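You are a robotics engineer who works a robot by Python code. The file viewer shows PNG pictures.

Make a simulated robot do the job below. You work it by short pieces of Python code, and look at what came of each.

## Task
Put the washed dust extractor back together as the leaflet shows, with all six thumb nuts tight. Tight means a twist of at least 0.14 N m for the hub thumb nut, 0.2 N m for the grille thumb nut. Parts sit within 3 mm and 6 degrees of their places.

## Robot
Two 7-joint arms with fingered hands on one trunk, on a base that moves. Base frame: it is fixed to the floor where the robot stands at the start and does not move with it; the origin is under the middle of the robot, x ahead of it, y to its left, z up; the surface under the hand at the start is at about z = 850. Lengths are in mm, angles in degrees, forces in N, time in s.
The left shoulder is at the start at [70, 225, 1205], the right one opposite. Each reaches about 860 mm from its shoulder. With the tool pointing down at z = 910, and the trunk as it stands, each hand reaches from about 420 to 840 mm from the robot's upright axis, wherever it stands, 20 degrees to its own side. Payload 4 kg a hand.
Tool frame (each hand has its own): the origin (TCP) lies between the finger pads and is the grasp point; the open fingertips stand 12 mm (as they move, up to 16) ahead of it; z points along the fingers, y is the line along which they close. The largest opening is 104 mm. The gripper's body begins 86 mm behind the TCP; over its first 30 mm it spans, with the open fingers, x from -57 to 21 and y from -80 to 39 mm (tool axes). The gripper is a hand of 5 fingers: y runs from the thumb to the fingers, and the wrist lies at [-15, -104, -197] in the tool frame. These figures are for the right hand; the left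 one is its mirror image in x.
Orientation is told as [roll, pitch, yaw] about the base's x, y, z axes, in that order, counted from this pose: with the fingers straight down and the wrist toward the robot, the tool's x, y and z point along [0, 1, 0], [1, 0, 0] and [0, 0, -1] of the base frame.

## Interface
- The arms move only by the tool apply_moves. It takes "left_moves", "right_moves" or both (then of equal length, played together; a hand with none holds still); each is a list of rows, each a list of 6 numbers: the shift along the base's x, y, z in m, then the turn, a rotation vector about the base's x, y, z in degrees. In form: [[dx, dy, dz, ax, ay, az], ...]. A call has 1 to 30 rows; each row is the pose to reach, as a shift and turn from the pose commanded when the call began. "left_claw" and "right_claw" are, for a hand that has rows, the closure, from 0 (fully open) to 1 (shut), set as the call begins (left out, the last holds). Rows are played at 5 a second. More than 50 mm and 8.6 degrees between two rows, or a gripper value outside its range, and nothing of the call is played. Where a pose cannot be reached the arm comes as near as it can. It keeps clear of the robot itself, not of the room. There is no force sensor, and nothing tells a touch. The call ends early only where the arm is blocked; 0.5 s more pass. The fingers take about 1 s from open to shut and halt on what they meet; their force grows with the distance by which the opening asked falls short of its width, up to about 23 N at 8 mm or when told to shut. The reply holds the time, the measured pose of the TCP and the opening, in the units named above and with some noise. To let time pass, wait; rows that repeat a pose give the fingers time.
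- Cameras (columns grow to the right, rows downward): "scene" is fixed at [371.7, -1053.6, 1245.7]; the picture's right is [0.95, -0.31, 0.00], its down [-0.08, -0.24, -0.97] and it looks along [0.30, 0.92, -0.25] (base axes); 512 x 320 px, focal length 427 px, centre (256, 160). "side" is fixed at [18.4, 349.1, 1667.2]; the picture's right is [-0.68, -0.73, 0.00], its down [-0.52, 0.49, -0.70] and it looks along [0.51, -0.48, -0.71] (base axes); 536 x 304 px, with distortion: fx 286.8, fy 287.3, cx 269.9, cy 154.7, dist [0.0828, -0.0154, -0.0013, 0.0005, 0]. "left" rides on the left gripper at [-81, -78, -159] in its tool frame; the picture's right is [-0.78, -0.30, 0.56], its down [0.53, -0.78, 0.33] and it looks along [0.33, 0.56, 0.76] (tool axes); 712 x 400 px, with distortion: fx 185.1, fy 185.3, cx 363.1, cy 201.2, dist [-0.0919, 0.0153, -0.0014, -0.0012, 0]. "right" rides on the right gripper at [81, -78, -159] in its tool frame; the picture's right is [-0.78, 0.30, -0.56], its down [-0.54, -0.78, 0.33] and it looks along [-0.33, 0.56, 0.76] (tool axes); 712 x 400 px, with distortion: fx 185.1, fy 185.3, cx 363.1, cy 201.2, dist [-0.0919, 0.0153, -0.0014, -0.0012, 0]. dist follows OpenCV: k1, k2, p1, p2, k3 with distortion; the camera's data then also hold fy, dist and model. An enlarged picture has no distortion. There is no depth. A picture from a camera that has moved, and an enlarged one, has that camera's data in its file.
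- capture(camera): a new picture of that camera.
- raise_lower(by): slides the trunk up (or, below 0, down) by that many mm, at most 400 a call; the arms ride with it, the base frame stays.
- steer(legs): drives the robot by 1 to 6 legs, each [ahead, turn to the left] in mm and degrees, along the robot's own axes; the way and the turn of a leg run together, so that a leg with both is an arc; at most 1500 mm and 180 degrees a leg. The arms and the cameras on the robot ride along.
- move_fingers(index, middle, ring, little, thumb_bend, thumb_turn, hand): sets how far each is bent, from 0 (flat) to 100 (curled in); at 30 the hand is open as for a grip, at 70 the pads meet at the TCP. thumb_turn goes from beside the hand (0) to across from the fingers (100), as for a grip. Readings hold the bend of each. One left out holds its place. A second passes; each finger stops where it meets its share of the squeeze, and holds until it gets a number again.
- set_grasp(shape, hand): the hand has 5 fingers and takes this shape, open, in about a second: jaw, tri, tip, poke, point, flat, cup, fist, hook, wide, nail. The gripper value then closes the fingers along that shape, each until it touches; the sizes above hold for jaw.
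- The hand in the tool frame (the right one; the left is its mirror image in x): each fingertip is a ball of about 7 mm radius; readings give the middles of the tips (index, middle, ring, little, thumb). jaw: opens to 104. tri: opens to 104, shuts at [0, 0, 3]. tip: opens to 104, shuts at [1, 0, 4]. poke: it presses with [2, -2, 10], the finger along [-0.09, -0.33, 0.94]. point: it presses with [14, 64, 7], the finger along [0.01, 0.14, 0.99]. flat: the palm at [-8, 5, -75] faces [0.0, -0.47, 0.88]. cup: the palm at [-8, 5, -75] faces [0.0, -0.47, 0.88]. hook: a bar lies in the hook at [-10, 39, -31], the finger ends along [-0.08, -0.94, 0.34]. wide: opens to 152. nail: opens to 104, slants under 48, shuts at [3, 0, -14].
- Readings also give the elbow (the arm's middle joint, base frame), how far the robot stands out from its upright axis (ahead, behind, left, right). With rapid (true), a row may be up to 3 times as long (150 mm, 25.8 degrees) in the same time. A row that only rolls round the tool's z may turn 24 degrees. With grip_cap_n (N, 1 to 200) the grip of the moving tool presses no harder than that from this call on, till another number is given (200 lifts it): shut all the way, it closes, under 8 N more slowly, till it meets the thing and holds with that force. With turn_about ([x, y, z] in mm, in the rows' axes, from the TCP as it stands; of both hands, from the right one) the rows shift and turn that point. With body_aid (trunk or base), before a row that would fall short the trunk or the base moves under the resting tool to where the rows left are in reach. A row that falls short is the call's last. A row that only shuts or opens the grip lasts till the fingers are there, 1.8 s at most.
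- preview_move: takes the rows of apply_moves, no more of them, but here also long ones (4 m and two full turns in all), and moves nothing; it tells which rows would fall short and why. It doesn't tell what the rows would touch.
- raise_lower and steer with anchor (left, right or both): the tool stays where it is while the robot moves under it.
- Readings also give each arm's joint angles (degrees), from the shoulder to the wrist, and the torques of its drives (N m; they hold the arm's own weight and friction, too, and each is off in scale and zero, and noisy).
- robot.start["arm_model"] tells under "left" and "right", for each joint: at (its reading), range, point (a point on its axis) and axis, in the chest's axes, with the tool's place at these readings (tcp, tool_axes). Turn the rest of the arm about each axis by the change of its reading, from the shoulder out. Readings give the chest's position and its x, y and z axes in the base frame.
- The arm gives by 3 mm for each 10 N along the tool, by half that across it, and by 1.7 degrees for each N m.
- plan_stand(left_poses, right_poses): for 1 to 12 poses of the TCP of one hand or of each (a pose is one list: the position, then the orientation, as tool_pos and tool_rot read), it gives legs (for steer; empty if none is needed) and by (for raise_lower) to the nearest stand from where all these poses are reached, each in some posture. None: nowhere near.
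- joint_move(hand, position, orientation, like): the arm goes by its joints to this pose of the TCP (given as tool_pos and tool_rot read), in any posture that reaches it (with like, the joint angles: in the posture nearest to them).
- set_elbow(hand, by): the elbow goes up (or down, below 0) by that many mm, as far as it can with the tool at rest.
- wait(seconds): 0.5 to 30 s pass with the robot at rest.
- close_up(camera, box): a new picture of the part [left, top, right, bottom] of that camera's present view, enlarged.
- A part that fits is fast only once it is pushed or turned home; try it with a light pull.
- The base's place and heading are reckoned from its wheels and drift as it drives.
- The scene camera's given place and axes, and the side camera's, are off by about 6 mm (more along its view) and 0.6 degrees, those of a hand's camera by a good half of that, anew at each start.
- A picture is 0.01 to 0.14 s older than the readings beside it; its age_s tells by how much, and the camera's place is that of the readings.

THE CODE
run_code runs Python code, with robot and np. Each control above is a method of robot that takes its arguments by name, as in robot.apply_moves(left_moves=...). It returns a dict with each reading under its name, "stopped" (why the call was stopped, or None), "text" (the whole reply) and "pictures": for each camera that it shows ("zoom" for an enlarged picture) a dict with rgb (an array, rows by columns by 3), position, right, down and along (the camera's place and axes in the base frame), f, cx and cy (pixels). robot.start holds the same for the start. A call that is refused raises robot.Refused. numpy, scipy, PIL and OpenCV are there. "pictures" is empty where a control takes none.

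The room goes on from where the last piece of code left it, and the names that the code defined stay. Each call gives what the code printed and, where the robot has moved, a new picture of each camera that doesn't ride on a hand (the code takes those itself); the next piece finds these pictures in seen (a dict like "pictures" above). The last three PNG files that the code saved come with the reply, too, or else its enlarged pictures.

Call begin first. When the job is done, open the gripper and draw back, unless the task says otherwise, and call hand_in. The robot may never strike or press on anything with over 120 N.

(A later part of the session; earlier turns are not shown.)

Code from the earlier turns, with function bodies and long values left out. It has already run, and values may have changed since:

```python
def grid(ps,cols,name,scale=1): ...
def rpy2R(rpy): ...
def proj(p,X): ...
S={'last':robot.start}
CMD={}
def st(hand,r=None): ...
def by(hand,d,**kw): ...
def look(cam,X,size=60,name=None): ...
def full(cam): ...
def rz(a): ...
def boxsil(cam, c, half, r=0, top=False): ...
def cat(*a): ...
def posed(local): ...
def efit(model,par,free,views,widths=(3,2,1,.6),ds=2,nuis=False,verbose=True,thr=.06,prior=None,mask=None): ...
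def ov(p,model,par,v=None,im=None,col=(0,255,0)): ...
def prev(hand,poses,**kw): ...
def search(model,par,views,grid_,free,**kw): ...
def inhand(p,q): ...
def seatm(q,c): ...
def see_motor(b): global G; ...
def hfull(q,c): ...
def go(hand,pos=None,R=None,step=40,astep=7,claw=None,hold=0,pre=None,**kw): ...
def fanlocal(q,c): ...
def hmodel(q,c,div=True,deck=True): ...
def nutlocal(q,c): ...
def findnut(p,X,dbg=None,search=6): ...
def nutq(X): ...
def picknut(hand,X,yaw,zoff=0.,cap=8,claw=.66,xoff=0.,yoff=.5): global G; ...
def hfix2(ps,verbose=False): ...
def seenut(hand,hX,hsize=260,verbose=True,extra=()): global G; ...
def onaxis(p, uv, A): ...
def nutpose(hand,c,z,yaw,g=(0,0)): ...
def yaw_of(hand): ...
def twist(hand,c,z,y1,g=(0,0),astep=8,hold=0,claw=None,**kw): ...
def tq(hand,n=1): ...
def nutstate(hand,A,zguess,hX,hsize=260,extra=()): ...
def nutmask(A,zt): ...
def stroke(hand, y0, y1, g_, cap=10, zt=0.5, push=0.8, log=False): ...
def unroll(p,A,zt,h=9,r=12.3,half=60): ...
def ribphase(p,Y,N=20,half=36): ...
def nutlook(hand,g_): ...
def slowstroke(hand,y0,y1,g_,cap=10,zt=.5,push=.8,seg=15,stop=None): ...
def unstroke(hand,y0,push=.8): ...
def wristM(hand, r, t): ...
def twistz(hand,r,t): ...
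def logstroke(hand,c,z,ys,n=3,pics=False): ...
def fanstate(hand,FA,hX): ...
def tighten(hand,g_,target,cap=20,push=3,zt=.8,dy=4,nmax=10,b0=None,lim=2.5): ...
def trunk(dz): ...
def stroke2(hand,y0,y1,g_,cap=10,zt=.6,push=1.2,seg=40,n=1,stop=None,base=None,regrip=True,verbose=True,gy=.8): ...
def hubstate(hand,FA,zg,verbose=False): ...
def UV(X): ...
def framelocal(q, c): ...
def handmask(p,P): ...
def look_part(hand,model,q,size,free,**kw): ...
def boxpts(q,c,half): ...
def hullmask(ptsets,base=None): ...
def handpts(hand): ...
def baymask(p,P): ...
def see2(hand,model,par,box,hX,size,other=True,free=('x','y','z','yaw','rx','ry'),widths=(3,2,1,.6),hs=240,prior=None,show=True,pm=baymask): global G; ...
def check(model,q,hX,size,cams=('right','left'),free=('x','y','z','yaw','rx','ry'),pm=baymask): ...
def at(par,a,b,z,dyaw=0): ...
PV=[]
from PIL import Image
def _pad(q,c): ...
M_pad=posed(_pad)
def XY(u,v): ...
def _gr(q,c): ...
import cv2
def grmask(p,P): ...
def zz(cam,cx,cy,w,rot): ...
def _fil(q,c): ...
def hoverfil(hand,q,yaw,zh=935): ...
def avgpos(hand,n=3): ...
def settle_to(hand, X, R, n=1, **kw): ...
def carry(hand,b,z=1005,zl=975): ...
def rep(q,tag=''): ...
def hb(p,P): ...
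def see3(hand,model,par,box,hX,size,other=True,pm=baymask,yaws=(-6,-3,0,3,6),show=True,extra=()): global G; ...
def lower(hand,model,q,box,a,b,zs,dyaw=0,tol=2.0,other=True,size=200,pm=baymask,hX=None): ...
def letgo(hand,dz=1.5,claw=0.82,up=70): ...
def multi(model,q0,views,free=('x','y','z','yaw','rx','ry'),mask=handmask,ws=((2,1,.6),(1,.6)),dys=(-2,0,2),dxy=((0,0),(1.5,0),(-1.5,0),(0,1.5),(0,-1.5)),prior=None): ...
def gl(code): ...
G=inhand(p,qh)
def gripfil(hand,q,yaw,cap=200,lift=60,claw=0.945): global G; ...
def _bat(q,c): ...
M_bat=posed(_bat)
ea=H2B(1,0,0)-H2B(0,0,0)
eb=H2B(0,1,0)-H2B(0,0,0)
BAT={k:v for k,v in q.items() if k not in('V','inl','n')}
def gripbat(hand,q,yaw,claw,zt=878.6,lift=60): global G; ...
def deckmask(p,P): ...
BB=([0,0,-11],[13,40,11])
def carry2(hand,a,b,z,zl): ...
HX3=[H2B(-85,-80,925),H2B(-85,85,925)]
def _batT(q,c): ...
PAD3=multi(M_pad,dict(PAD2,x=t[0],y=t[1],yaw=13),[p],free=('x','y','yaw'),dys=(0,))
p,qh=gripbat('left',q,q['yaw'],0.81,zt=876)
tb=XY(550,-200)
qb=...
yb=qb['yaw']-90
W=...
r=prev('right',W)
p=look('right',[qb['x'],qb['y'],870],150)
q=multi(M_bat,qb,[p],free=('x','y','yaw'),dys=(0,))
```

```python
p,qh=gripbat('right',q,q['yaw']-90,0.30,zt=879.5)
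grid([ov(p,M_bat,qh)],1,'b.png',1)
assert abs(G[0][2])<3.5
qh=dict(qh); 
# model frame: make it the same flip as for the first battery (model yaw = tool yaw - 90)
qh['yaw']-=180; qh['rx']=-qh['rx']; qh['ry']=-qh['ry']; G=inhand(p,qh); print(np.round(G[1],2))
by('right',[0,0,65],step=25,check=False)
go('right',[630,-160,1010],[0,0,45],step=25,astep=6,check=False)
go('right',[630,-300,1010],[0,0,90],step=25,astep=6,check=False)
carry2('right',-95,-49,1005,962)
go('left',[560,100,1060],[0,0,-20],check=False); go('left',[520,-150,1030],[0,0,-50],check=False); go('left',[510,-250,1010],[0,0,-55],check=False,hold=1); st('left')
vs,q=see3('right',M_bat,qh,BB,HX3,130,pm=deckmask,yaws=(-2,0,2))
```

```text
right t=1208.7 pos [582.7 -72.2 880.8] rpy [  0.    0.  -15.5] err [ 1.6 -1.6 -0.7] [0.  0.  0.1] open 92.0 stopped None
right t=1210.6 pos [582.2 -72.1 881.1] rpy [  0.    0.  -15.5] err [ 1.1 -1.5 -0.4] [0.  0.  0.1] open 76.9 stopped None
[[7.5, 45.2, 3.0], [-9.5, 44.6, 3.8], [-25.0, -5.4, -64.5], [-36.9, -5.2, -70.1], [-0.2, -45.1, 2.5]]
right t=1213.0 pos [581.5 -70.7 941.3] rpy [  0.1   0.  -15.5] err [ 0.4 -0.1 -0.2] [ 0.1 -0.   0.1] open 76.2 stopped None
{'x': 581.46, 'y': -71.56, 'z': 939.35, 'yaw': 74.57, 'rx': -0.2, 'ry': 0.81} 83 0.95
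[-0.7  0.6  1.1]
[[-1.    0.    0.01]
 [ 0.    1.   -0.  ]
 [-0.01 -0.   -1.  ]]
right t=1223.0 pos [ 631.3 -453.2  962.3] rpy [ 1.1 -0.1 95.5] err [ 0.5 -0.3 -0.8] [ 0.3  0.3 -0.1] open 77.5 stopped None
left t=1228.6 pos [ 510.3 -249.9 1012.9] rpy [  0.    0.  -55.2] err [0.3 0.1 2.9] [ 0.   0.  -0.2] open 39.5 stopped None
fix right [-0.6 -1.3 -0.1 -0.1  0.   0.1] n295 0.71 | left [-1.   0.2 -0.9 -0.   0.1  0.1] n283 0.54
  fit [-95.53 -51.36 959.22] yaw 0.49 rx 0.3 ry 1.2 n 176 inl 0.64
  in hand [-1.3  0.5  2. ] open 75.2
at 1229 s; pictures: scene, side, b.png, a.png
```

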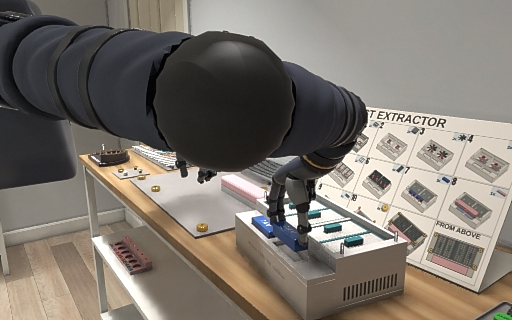

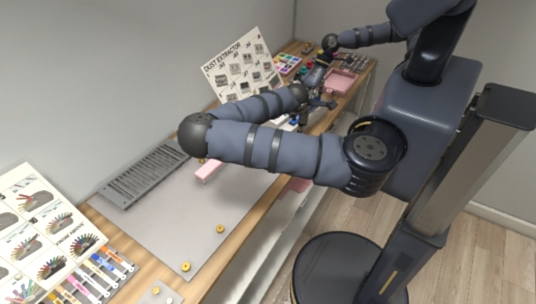

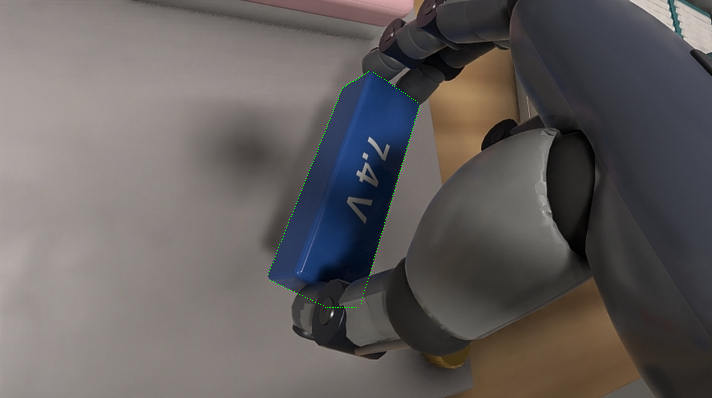

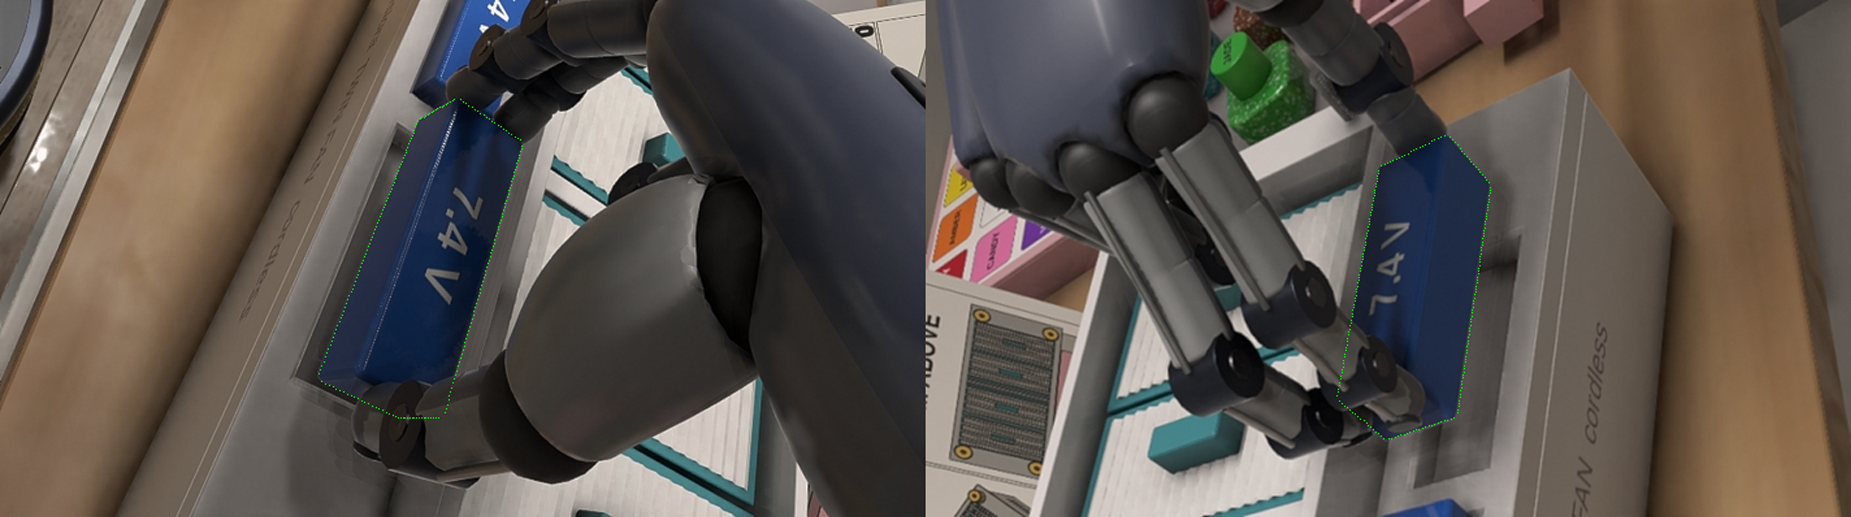

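```python
ok,q=lower('right',M_bat,q,BB,-94.0,-48.3,[945.5],size=130,pm=deckmask,hX=HX3)
print(S['last']['right_fingertips'])
```

```text
right t=1230.3 pos [ 632.  -451.   948.6] rpy [-0.3  0.6 95. ] err [-0.  -1.3 -0.8] [-0.1  0.  -0.1] open 75.8 stopped None
fix right [-0.4 -1.5 -0.6 -0.1  0.  -0. ] n308 0.61 | left [-0.8  0.1 -0.7 -0.   0.1  0. ] n300 0.51
  fit [-94.6  -48.92 945.43] yaw 0.25 rx -0.3 ry -0.9 n 176 inl 0.59
  in hand [-0.8  0.3  2. ] open 75.8
[[9.5, 45.1, 4.2], [-9.0, 45.2, 3.5], [-25.1, -5.0, -65.4], [-37.0, -5.5, -71.4], [0.6, -45.3, 2.9]]
at 1230 s; pictures: scene, side, a.png
```

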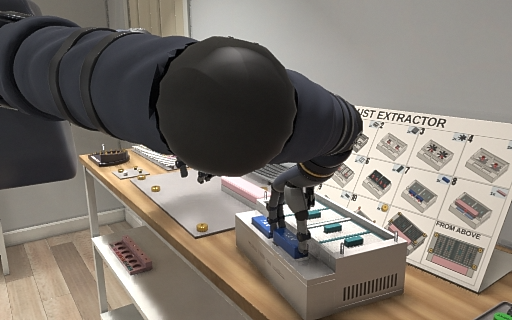

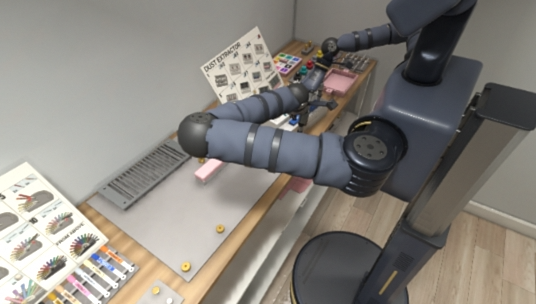

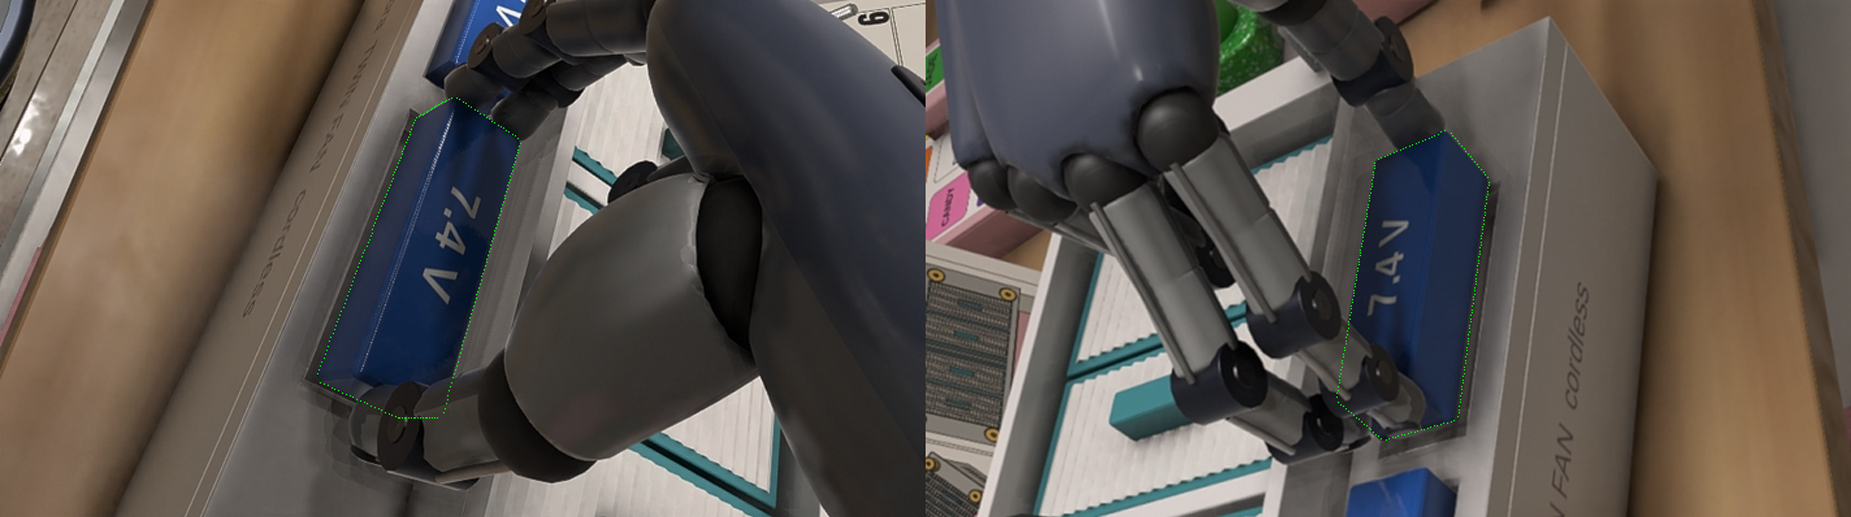

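```python
c1=CMD['right'][0]+eb*0.5+ea*0.3; R1=CMD['right'][1].copy()
for dz in (3,6,9):
    go('right',c1-[0,0,dz],R1,step=2,hold=1,check=False); st('right')
vs,q=see3('right',M_bat,q,BB,HX3,130,pm=deckmask,yaws=(-1,0,1))
if q['z']<938.5:
    letgo('right',dz=1.0,claw=0.2,up=70)
    for b_ in (48.3,-48.3):
        r=check(M_bat,at(dict(BAT,h=14),-94,b_,932.8),HX3,130,pm=lambda p,P: np.ones(len(P),bool),free=('x','y','z','yaw','rx','h'))
```

```text
right t=1231.4 pos [ 630.7 -450.5  945.9] rpy [-0.2  0.6 95. ] err [-1.6 -1.3 -0.5] [-0.1  0.1 -0.1] open 75.1 stopped None
right t=1232.5 pos [ 630.4 -451.2  943.8] rpy [-0.3  0.6 95. ] err [-1.9 -2.   0.4] [-0.1  0.  -0.1] open 74.7 stopped None
right t=1233.6 pos [ 632.9 -450.6  940.5] rpy [-0.2  0.6 95. ] err [ 0.6 -1.4  0.1] [-0.1  0.1 -0.1] open 76.0 stopped None
fix right [-0.5 -1.2 -0.7 -0.1  0.1  0. ] n303 0.64 | left [-1.   0.1 -0.7 -0.   0.1  0. ] n305 0.52
  fit [-93.41 -47.46 935.89] yaw -0.77 rx -1.8 ry -0.0 n 92 inl 0.70
  in hand [-1.2  1.5  2.7] open 76.0
right t=1234.5 pos [ 632.8 -450.2  938.3] rpy [-0.2  0.6 95. ] err [ 0.5 -1.  -1.1] [-0.1  0.1 -0.1] open 75.3 stopped None
right t=1236.1 pos [ 631.9 -449.7  939.1] rpy [-0.3  0.5 94.9] err [-0.4 -0.5 -0.3] [-0.   0.  -0.2] open 82.6 stopped None
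[-93.88  47.19 932.83] yaw 1.17 rx 2.5 ry 0.0 n 115 inl 0.71
[-93.73 -47.76 932.7 ] yaw -0.31 rx -0.2 ry 0.0 n 176 inl 0.89
at 1239 s; pictures: scene, side, a.png
```

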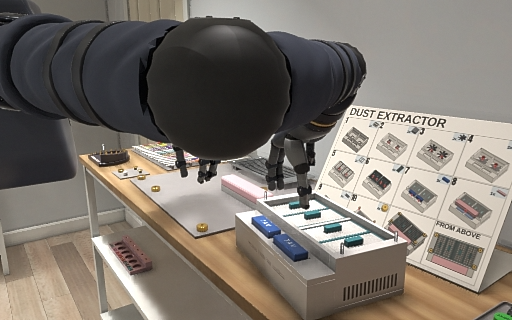

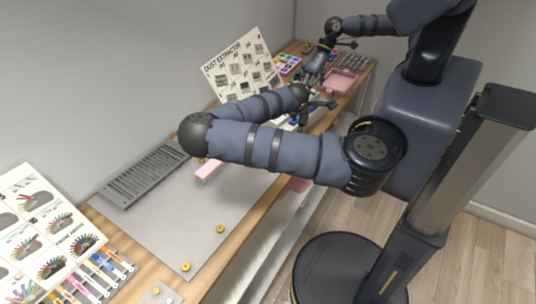

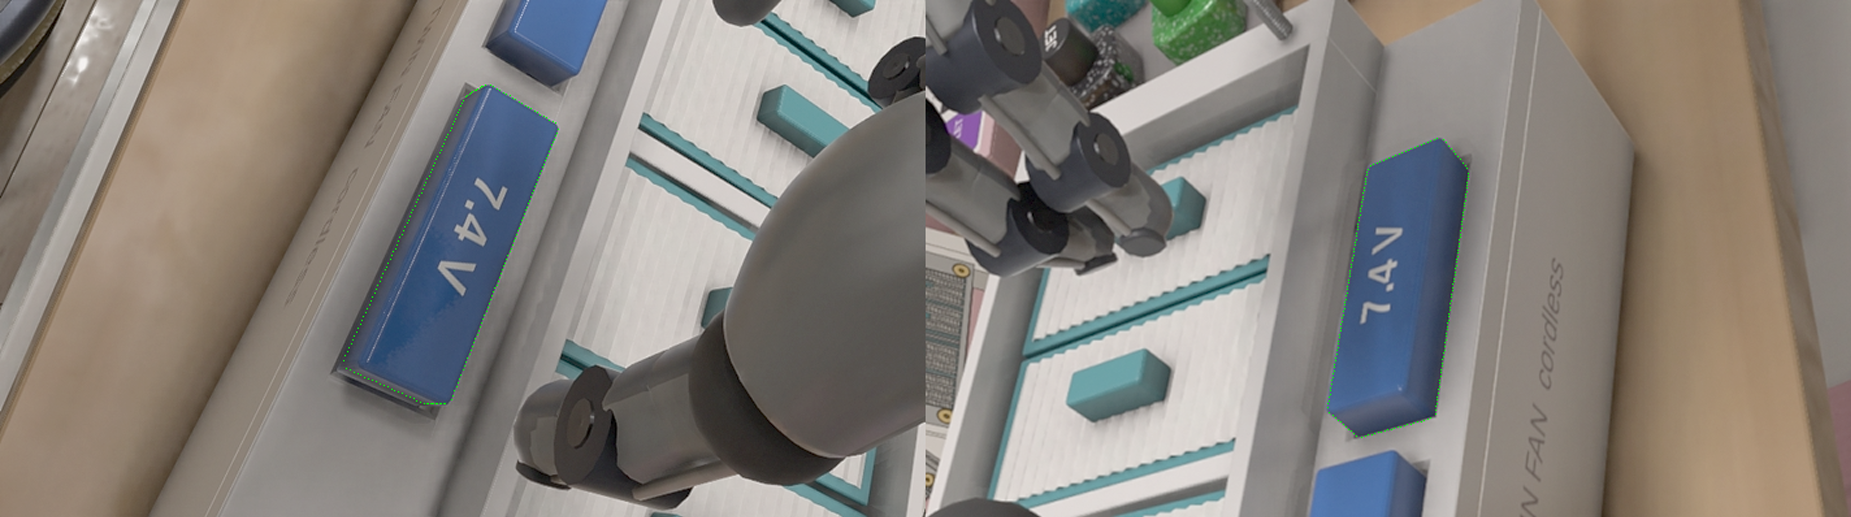

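```python
go('right',[680,-520,1070],[0,0,60],check=False); go('right',[700,-560,1080],[0,0,40],check=False,hold=1)
r=check(M_bat,at(dict(BAT,h=14),-94,48.3,932.8),HX3,130,pm=lambda p,P: np.ones(len(P),bool),free=('x','y','z','yaw','rx','h'))
go('left',[600,-180,1060],[0,0,-50],check=False); go('left',[700,-230,1050],[0,0,-50],check=False,hold=1)
pL=full('left')
Image.fromarray(pL['rgb']).resize((1424,800),Image.LANCZOS).save('b.png')
```

```text
[-93.74  47.95 932.94] yaw 0.76 rx 1.4 ry 0.0 n 144 inl 0.65
at 1244 s; pictures: scene, side, a.png, b.png
```

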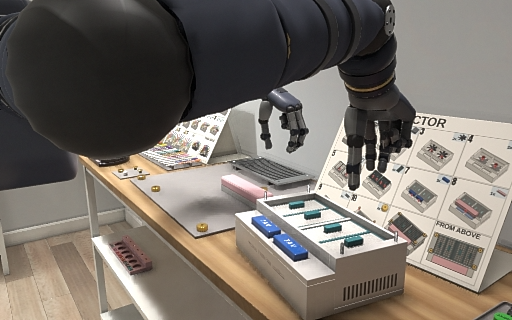

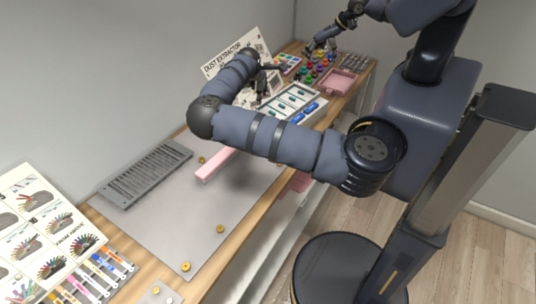

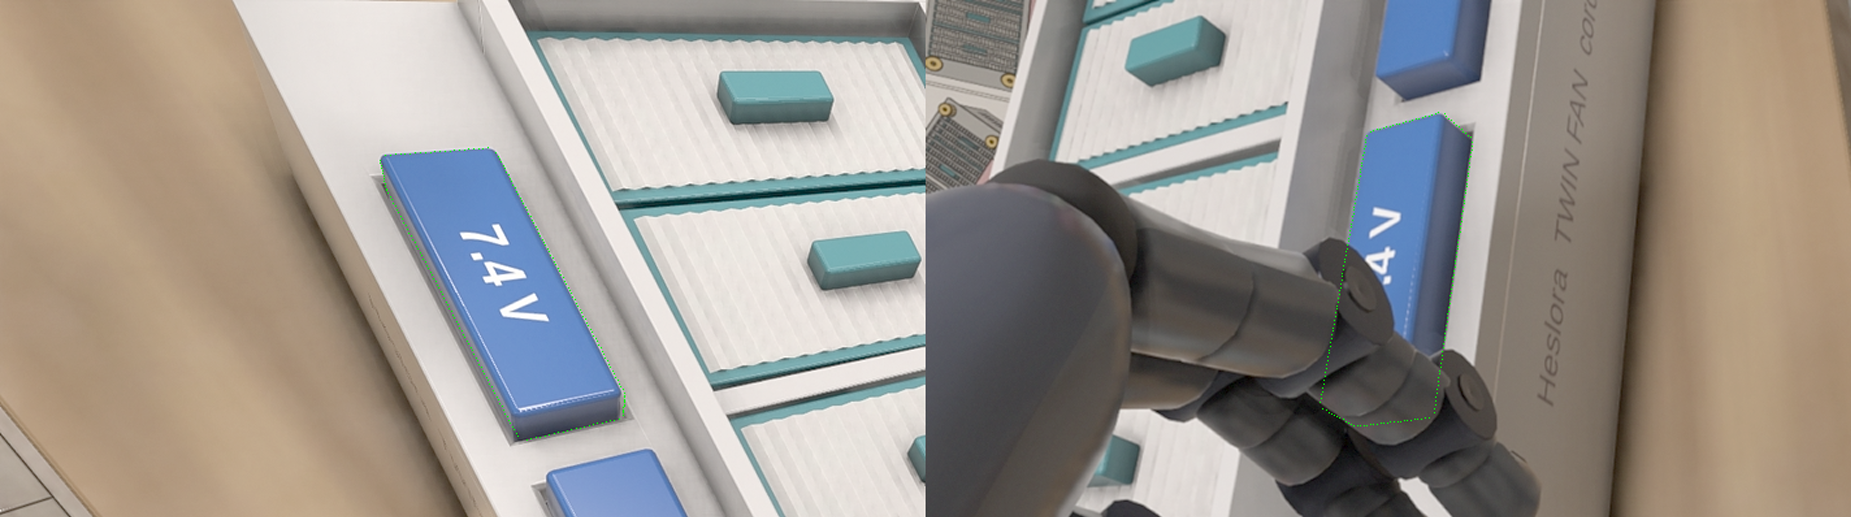

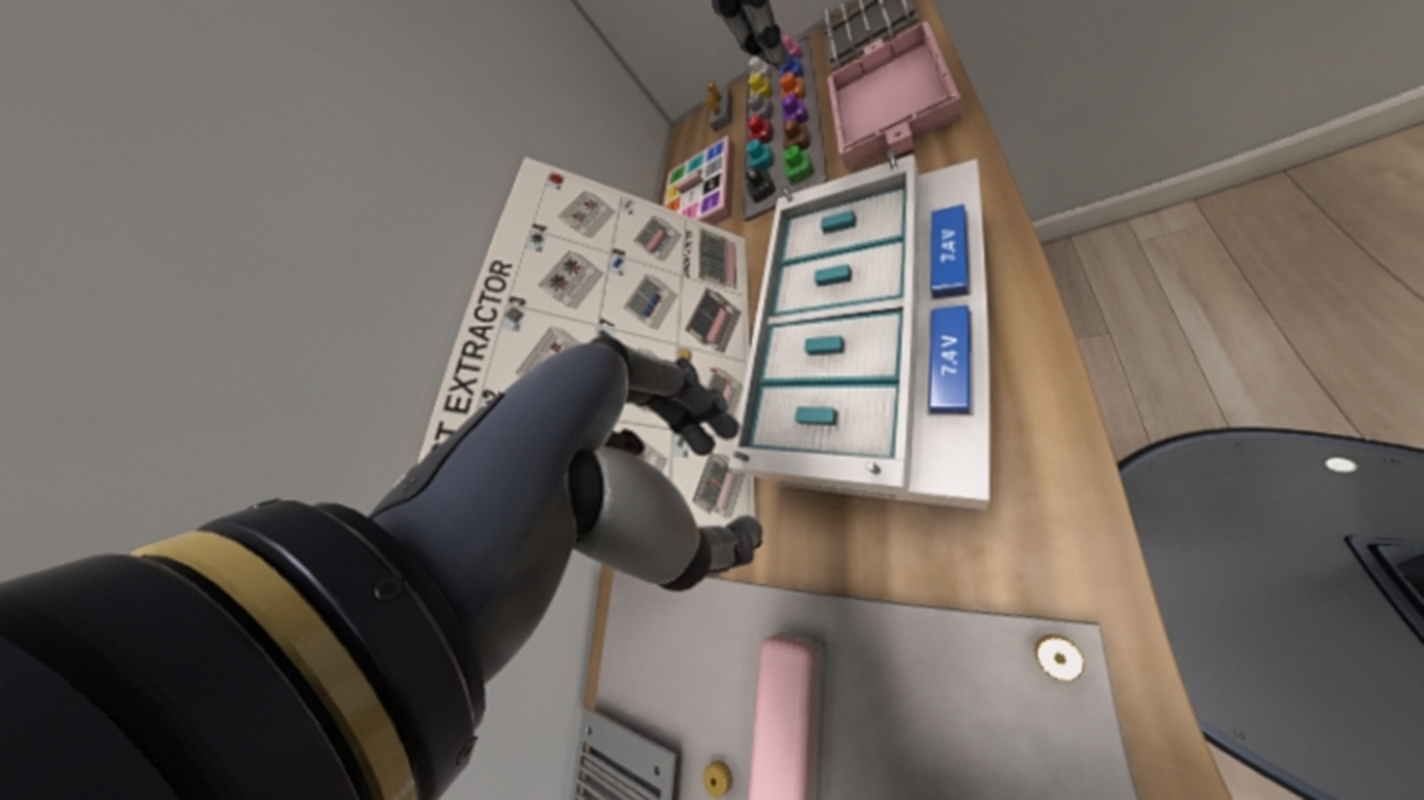

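```python
pz=robot.close_up(camera='left',box=[322,108,394,149])['pictures']['zoom']
rgb=pz['rgb'].astype(float)
gold=(rgb[...,0]-rgb[...,2]>55)&(rgb[...,1]-rgb[...,2]>35)
from scipy import ndimage as ndi
lab,n_=ndi.label(ndi.binary_fill_holes(ndi.binary_closing(gold,iterations=2)))
cs=[(ndi.center_of_mass(lab==i)[::-1],(lab==i).sum()) for i in range(1,n_+1) if (lab==i).sum()>60]
print(cs)
Image.fromarray(pz['rgb']).resize((1424,800),Image.LANCZOS).save('a.png')
```

```text
[((np.float64(297.42452830188677), np.float64(81.93867924528301)), np.int64(212)), ((np.float64(389.74619289340103), np.float64(118.50761421319797)), np.int64(197)), ((np.float64(291.5576208178439), np.float64(294.182156133829)), np.int64(269)), ((np.float64(390.0869565217391), np.float64(327.6284584980237)), np.int64(253)), ((np.float64(312.0), np.float64(364.5)), np.int64(162))]
at 1244 s; pictures: a.png
```

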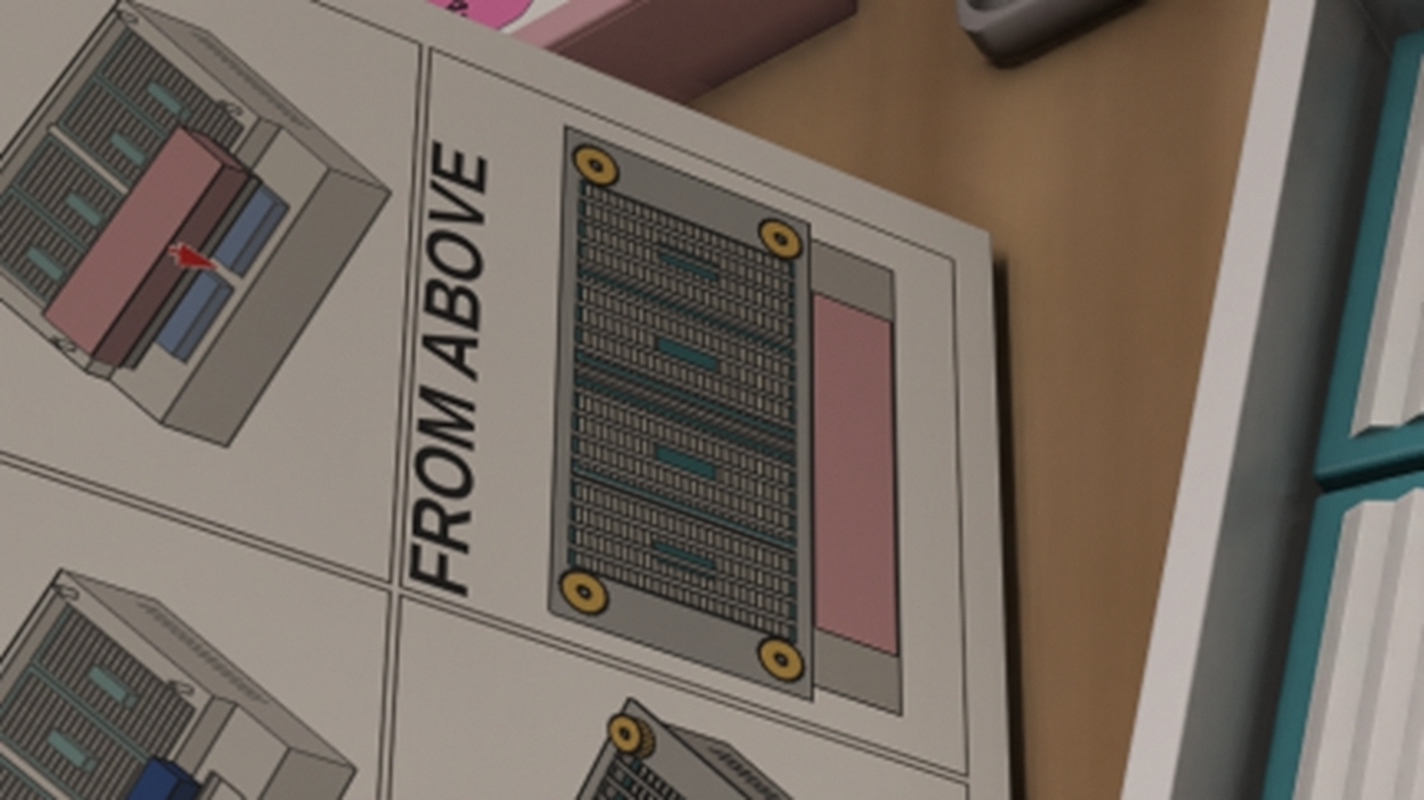

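```python
src=np.float32([c_[0] for c_ in cs[:4]]); dst=np.float32([[52.25,-137.6],[-52.25,-137.6],[52.25,137.6],[-52.25,137.6]])
Hm=cv2.getPerspectiveTransform(src,dst)
def lf(x,y): v=Hm@np.array([x/2-.25,y/2-.25,1]); return np.round(v[:2]/v[2],1)
print('pink',[lf(*p_) for p_ in [(814,291),(892,323),(898,655),(816,624)]])
print('deck',[lf(*p_) for p_ in [(893,270),(902,716)]])
print('grille',[lf(*p_) for p_ in [(566,126),(810,222),(812,701),(549,610)]])
print('tabs',[lf(*p_) for p_ in [(689,263),(688,353),(686,462),(684,556)]])
```

```text
pink [array([ -71.9, -109.6]), array([-117.8, -108.5]), array([-117.6,  112. ]), array([-71.7, 110.3])]
deck [array([-119. , -146.4]), array([-119.2,  149.5])]
grille [array([  68.9, -155.9]), array([ -69.8, -157. ]), array([-69.3, 159. ]), array([ 69.5, 157.2])]
tabs [array([ -0.5, -95.4]), array([ -0.6, -34.7]), array([-0.3, 36.6]), array([ 0.2, 96.4])]
at 1244 s; pictures: none, as the robot has not moved
```

```python
go('left',[660,100,1080],[0,0,-10],check=False); go('left',[600,330,1060],[0,0,0],check=False)
qc={k:v for k,v in PAD3.items() if k not in('V','inl','n')}
W=[(np.array([690,-400,1060.]),rpy2R([0,0,35])),(np.array([680,-160,1030.]),rpy2R([0,0,15])),(np.array([qc['x'],qc['y'],990.]),rpy2R([0,0,qc['yaw']])),(np.array([qc['x'],qc['y'],897.]),rpy2R([0,0,qc['yaw']]))]
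r=prev('right',W)
assert 'every row' in r['text']
for X,R_ in W[:3]: go('right',X,R_,claw=0.38,check=False)
go('right',[qc['x'],qc['y'],950],[0,0,qc['yaw']],check=False,hold=2); st('right')
p=look('right',[qc['x'],qc['y'],890],280); p2=look('left',[qc['x'],qc['y'],890],280)
q=multi(M_pad,qc,[p],free=('x','y','yaw'),dys=(0,))
grid([ov(p,M_pad,q),ov(p2,M_pad,q)],2,'a.png',1.2)
```

```text
right every row is in reach
right fingertips at the last pose, as now bent (base frame): [[732.0, 7.0, 892.0], [735.0, -9.0, 892.0], [684.0, -38.0, 951.0], [686.0, -49.0, 958.0], [637.0, -23.0, 893.0]]
right t=1255.8 pos [685.7 -11.9 949.6] rpy [ 0.2 -0.3 12.4] err [-0.5 -0.9 -0.4] [ 0.3 -0.2 -0.1] open 64.8 stopped None
{'x': 685.75, 'y': -10.29, 'yaw': 12.11} 57 0.77
at 1256 s; pictures: scene, side, a.png
```

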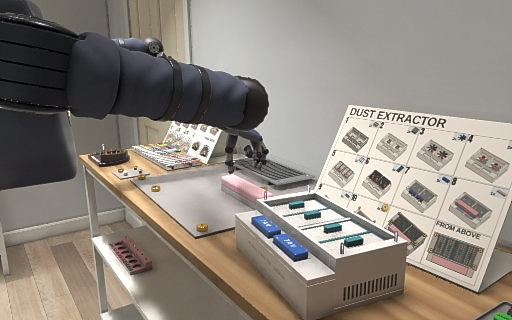

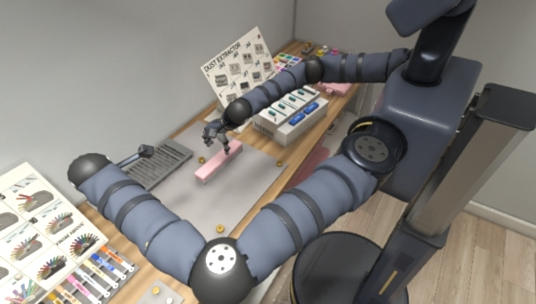

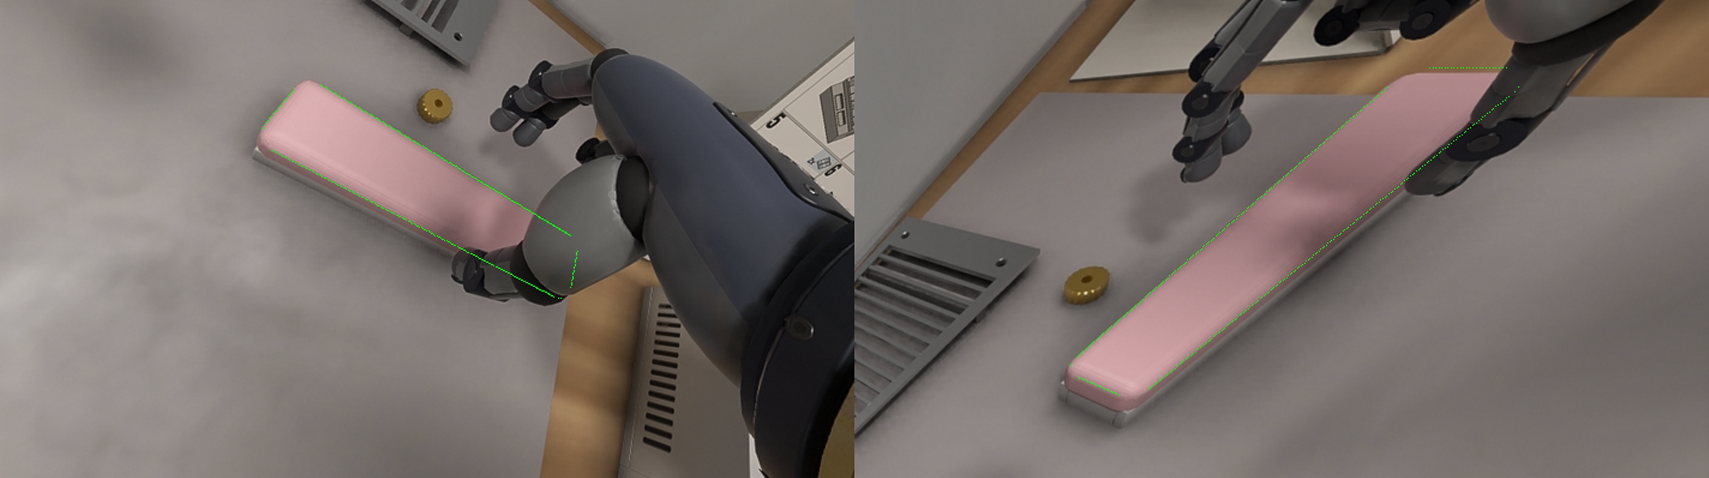

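```python
from scipy.optimize import least_squares
from scipy.spatial import ConvexHull
def pinkcont(p):
    im=cv2.GaussianBlur(p['rgb'].astype(np.float32),(0,0),0.8)
    s=(im[...,0]-im[...,1])/(im.sum(2)/3+1)
    m=(s>0.16)&(im[...,2]>im[...,1]-6)
    m=ndi.binary_opening(m,iterations=2); lab,n_=ndi.label(m)
    if n_==0: return np.zeros((0,2))
    sz=ndi.sum(m,lab,range(1,n_+1)); keep=[i+1 for i in range(n_) if sz[i]>1500]
    m=ndi.binary_fill_holes(np.isin(lab,keep))
    big=cv2.resize(cv2.GaussianBlur(m.astype(np.float32),(0,0),1.0),None,fx=3,fy=3,interpolation=cv2.INTER_LINEAR)>0.5
    cs_,_=cv2.findContours(big.astype(np.uint8),cv2.RETR_EXTERNAL,cv2.CHAIN_APPROX_NONE)
    C_=np.concatenate([c_[:,0,:] for c_ in cs_]).astype(float)[::6]; C_=(C_+0.5)/3-0.5
    H_,W_=m.shape; ok=(C_[:,0]>3)&(C_[:,0]<W_-4)&(C_[:,1]>3)&(C_[:,1]<H_-4)
    return C_[ok]
def padpts(q):
    la,lb,h,r=q['la'],q['lb'],q['h'],q['r']; P=[]
    an=np.radians(np.arange(0,91,15))
    for sa in(-1,1):
        for sb in (-1,1):
            for th in an:
                for ph in an: P.append([sa*(la-r+r*np.cos(ph)*np.cos(th)),sb*(lb-r+r*np.cos(ph)*np.sin(th)),-r+r*np.sin(ph)])
                P.append([sa*(la-r+r*np.cos(th)),sb*(lb-r+r*np.sin(th)),-h])
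    return np.array(P)
from scipy.spatial.transform import Rotation as Rot_
def poseR(q): return rz(q['yaw'])@Rot_.from_euler('xy',[q.get('rx',0),q.get('ry',0)],degrees=True).as_matrix()
def hulld(p,P,C_):
    uv=np.array(proj(p,P))[:,:2]; E=ConvexHull(uv).equations
    d=(C_@E[:,:2].T+E[:,2]).max(1)
    return d*np.linalg.norm(P.mean(0)-p['position'])/p['f']
def padfit(groups,shape,sfree,pfree=('x','y','yaw'),verbose=True):
    # groups: list of (pose dict, views)
    CC=[[pinkcont(p) for p in vs_] for _,vs_ in groups]
    x0=[shape[k] for k in sfree]+[g[0].get(k,0) for g in groups for k in pfree]
    def unpack(x):
        s=dict(shape); s.update(zip(sfree,x[:len(sfree)])); out_=[]; i=len(sfree)
        for g,_ in groups:
            d=dict(s); d.update({k:g[k] for k in ('x','y','yaw','rx','ry') if k in g})
            if 'z' in pfree or 'z' not in sfree: d['z']=g.get('z',s['z'])
            d.update(zip(pfree,x[i:i+len(pfree)])); i+=len(pfree); out_.append(d)
        return s,out_
    def res(x,keep=None):
        s,qs=unpack(x); L=padpts(s); R_=[]
        for gi,(q_,(g,vs_)) in enumerate(zip(qs,groups)):
            P=L@poseR(q_).T+[q_['x'],q_['y'],q_['z']]
            for p,C_ in zip(vs_,CC[gi]):
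                if len(C_): R_.append(hulld(p,P,C_))
        R_=np.concatenate(R_); return R_ if keep is None else R_[keep]
    x=np.array(x0,float)
    for lim,fs in ((5,1.5),(2.5,.7),(1.5,.4)):
        keep=np.abs(res(x))<lim
        x=least_squares(res,x,args=(keep,),loss='cauchy',f_scale=fs,diff_step=None,x_scale=1.0).x
    r_=res(x); s,qs=unpack(x)
    if verbose:
        print({k:round(float(s[k]),2) for k in sfree},'med',round(float(np.median(np.abs(r_))),2),'inl',round(float((np.abs(r_)<.7).mean()),2),len(r_))
        for q_ in qs: print('  ',{k:round(float(q_[k]),2) for k in pfree})
    return s,qs
def ovpad(p,q):
    P=padpts(q)@poseR(q).T+[q['x'],q['y'],q['z']]; uv=np.array(proj(p,P))[:,:2]
    im=p['rgb'].copy(); hv=uv[ConvexHull(uv).vertices]
    cv2.polylines(im,[np.round(hv*16).astype(np.int32)],True,(0,255,0),1,cv2.LINE_AA,4); return im
PS,qs=padfit([(dict(x=650.1,y=226.9,yaw=12.3),[v['pk'] for v in PV]),(dict(x=686,y=-10.5,yaw=12.2),[p,p2])],dict(z=903,la=22.3,lb=109,h=21,r=8),['z','la','lb','h','r'])
grid([ovpad(v['pk'],qs[0]) for v in PV]+[ovpad(v,qs[1]) for v in (p,p2)],2,'a.png',1.1)
```

```text
{'z': 902.89, 'la': 23.72, 'lb': 111.01, 'h': 18.03, 'r': 11.42} med 0.33 inl 0.74 1942
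   {'x': 651.25, 'y': 226.81, 'yaw': 12.31}
   {'x': 686.82, 'y': -8.84, 'yaw': 12.35}
at 1256 s; pictures: a.png
```

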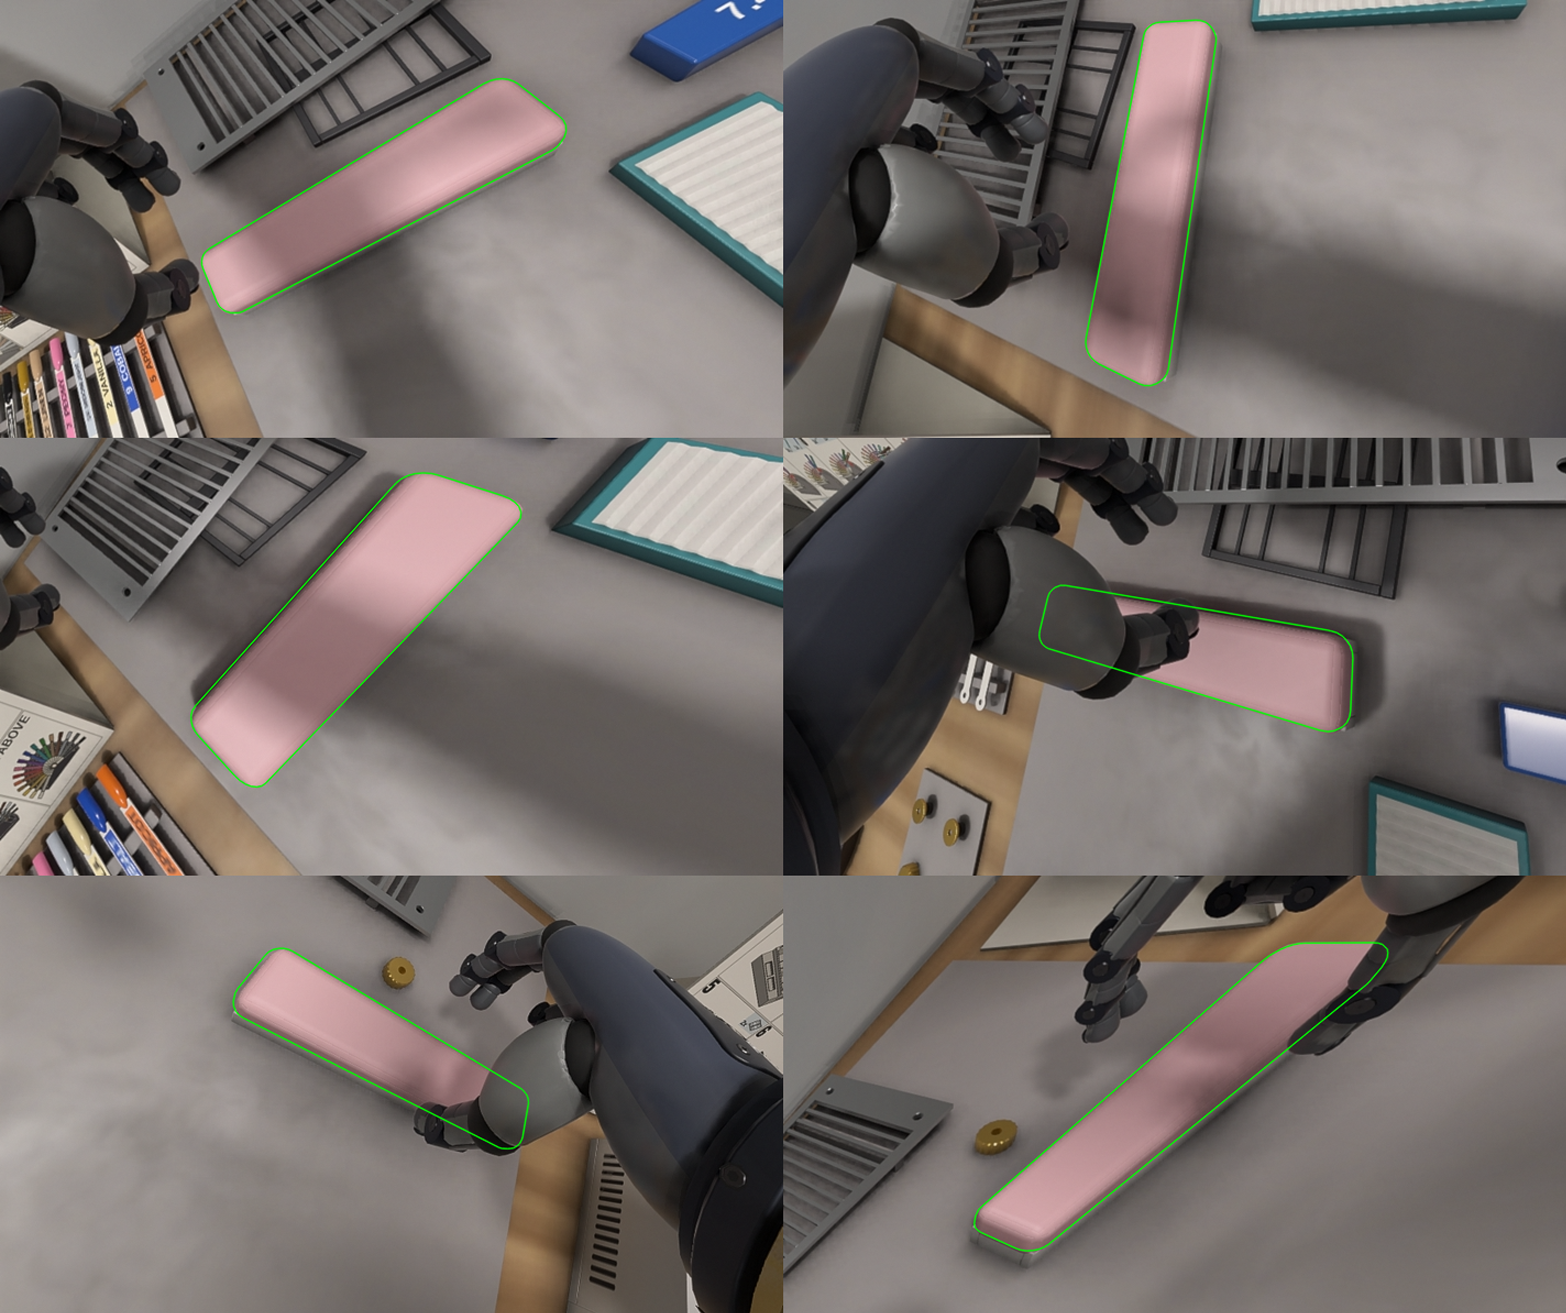

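```python
qc=qs[1]; X=np.array([qc['x'],qc['y'],895.3]); Rc=[0,0,qc['yaw']]
go('right',X+[0,0,22],Rc,step=15,hold=1,check=False); settle_to('right',X,Rc,step=6); st('right')
go('right',CMD['right'][0],Rc,claw=0.64,hold=3,grip_cap_n=200,check=False); st('right'); print(S['last']['right_fingertips'])
by('right',[0,0,12],step=4,check=False); by('right',[0,0,38],step=12,hold=2,check=False); st('right')
p=look('right',[qc['x'],qc['y'],940],280); p2=look('left',[qc['x'],qc['y'],940],280)
_,(qh,)=padfit([(dict(qc,z=qc['z']+50,rx=0,ry=0),[p,p2])],PS,[],pfree=('x','y','z','yaw','rx','ry'))
G=inhand(p,qh); print(G)
grid([ovpad(p,qh),ovpad(p2,qh),look('scene',[qc['x'],qc['y'],930],220)],2,'a.png',1.2)
```

```text
right t=1259.1 pos [686.6  -7.2 894.4] rpy [ 0.2 -0.3 12.4] err [-1.2 -0.2 -1.3] [ 0.3 -0.3  0.1] open 64.8 stopped None
right t=1261.0 pos [686.9  -7.5 894.9] rpy [ 0.2 -0.3 12.4] err [-0.9 -0.5 -0.8] [ 0.3 -0.3  0.1] open 41.7 stopped None
[[9.5, 27.8, 4.0], [-8.0, 27.8, 3.9], [-25.1, -5.4, -65.2], [-36.2, -7.3, -69.8], [-0.4, -28.7, 3.1]]
right t=1263.4 pos [686.9  -8.7 944.8] rpy [ 0.2 -0.4 12.4] err [-0.9 -1.7 -0.9] [ 0.3 -0.3  0.1] open 40.2 stopped None
{} med 0.72 inl 0.49 674
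   {'x': 686.15, 'y': -12.11, 'z': 949.32, 'yaw': 12.29, 'rx': 0.25, 'ry': -11.73}
(array([-3.24213175, -1.54144349, -5.42445388]), array([[-0.00036573,  0.9999997 , -0.00067868],
       [ 0.98033107,  0.0002246 , -0.19735992],
       [-0.19735971, -0.00073752, -0.98033086]]))
at 1263 s; pictures: scene, side, a.png
```

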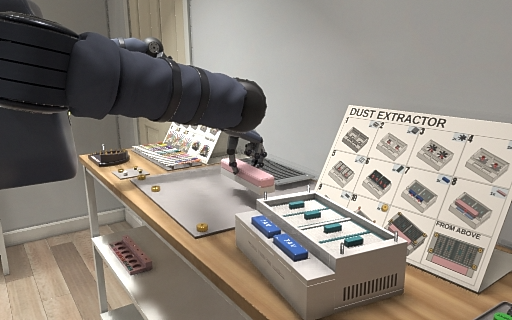

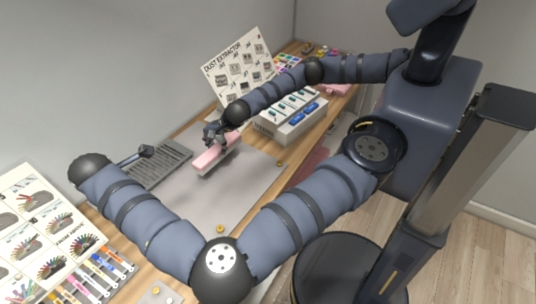

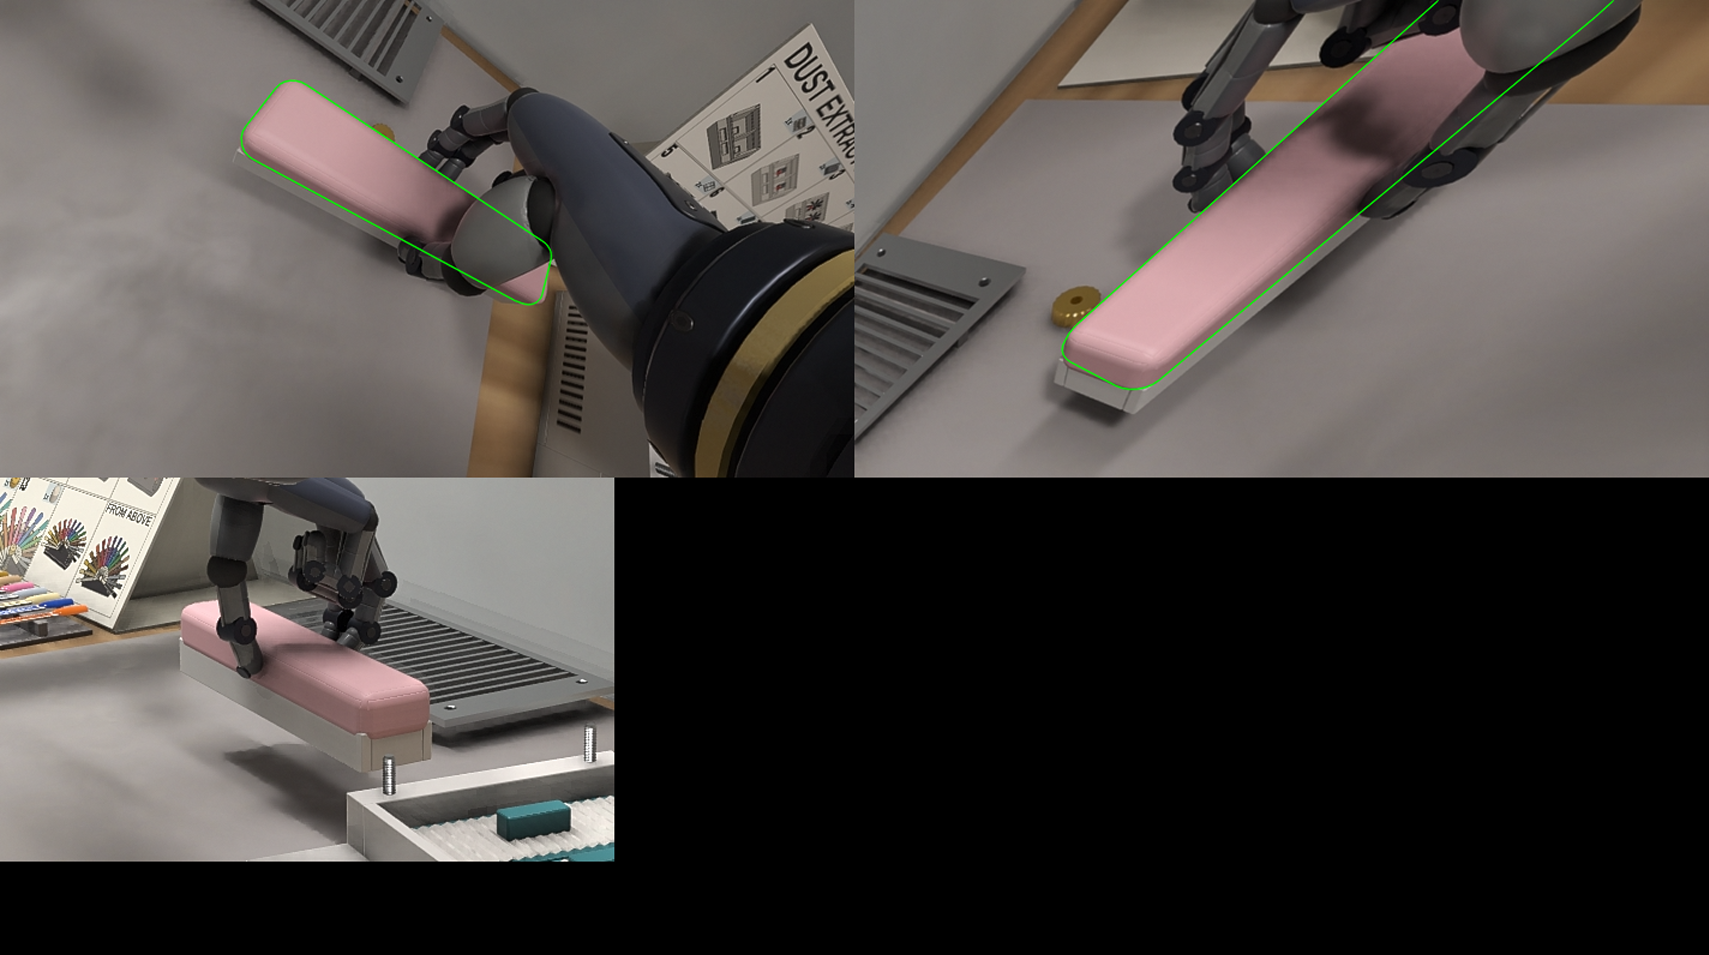

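```python
_,(qh,)=padfit([(dict(qc,z=qc['z']+50,rx=0,ry=0),[p,p2])],PS,[],pfree=('x','y','z','yaw','rx'))
def _cov(q,c):
    H_=q['H']; a,b=q['ba'],q['bb']; segs=[];val=[]
    for s,cond in (([(-a,-b),(-a,b)],c[0]<-a),([(a,-b),(a,b)],c[0]>a),([(-a,b),(a,b)],c[1]>b),([(-a,-b),(a,-b)],c[1]<-b)):
        segs.append(([*s[0],-H_],[*s[1],-H_])); val.append(bool(cond))
    pad=boxsil(c,[0,0,-12],[q['pa'],q['pb'],12],q['pr'],top=False)
    S_=np.array(pad[0],float); keepv=[bool(v) and (s[:,2].mean()>-10) for s,v in zip(S_,pad[1])]
    return cat((segs,val),(pad[0],keepv))
M_cov=posed(_cov)
q0=dict(x=qh['x'],y=qh['y'],z=qh['z'],yaw=qh['yaw'],rx=qh['rx'],ry=0,H=44.2,ba=23,bb=110,pa=23,pb=110,pr=9)
q1=efit(M_cov,q0,['x','y','z','yaw','rx'],[p,p2],widths=(3,2,1,.6),mask=handmask)
grid([ov(v,M_cov,q1) for v in (p,p2)]+[ovpad(v,qh) for v in (p,p2)],2,'a.png',1.3)
```

```text
{} med 0.98 inl 0.41 674
   {'x': 687.84, 'y': -9.4, 'z': 951.74, 'yaw': 12.17, 'rx': -0.36}
{'x': 690.99, 'y': -11.56, 'z': 944.99, 'yaw': 12.83, 'rx': 1.65} n 125 med 0.14 inl 0.62
at 1263 s; pictures: a.png
```

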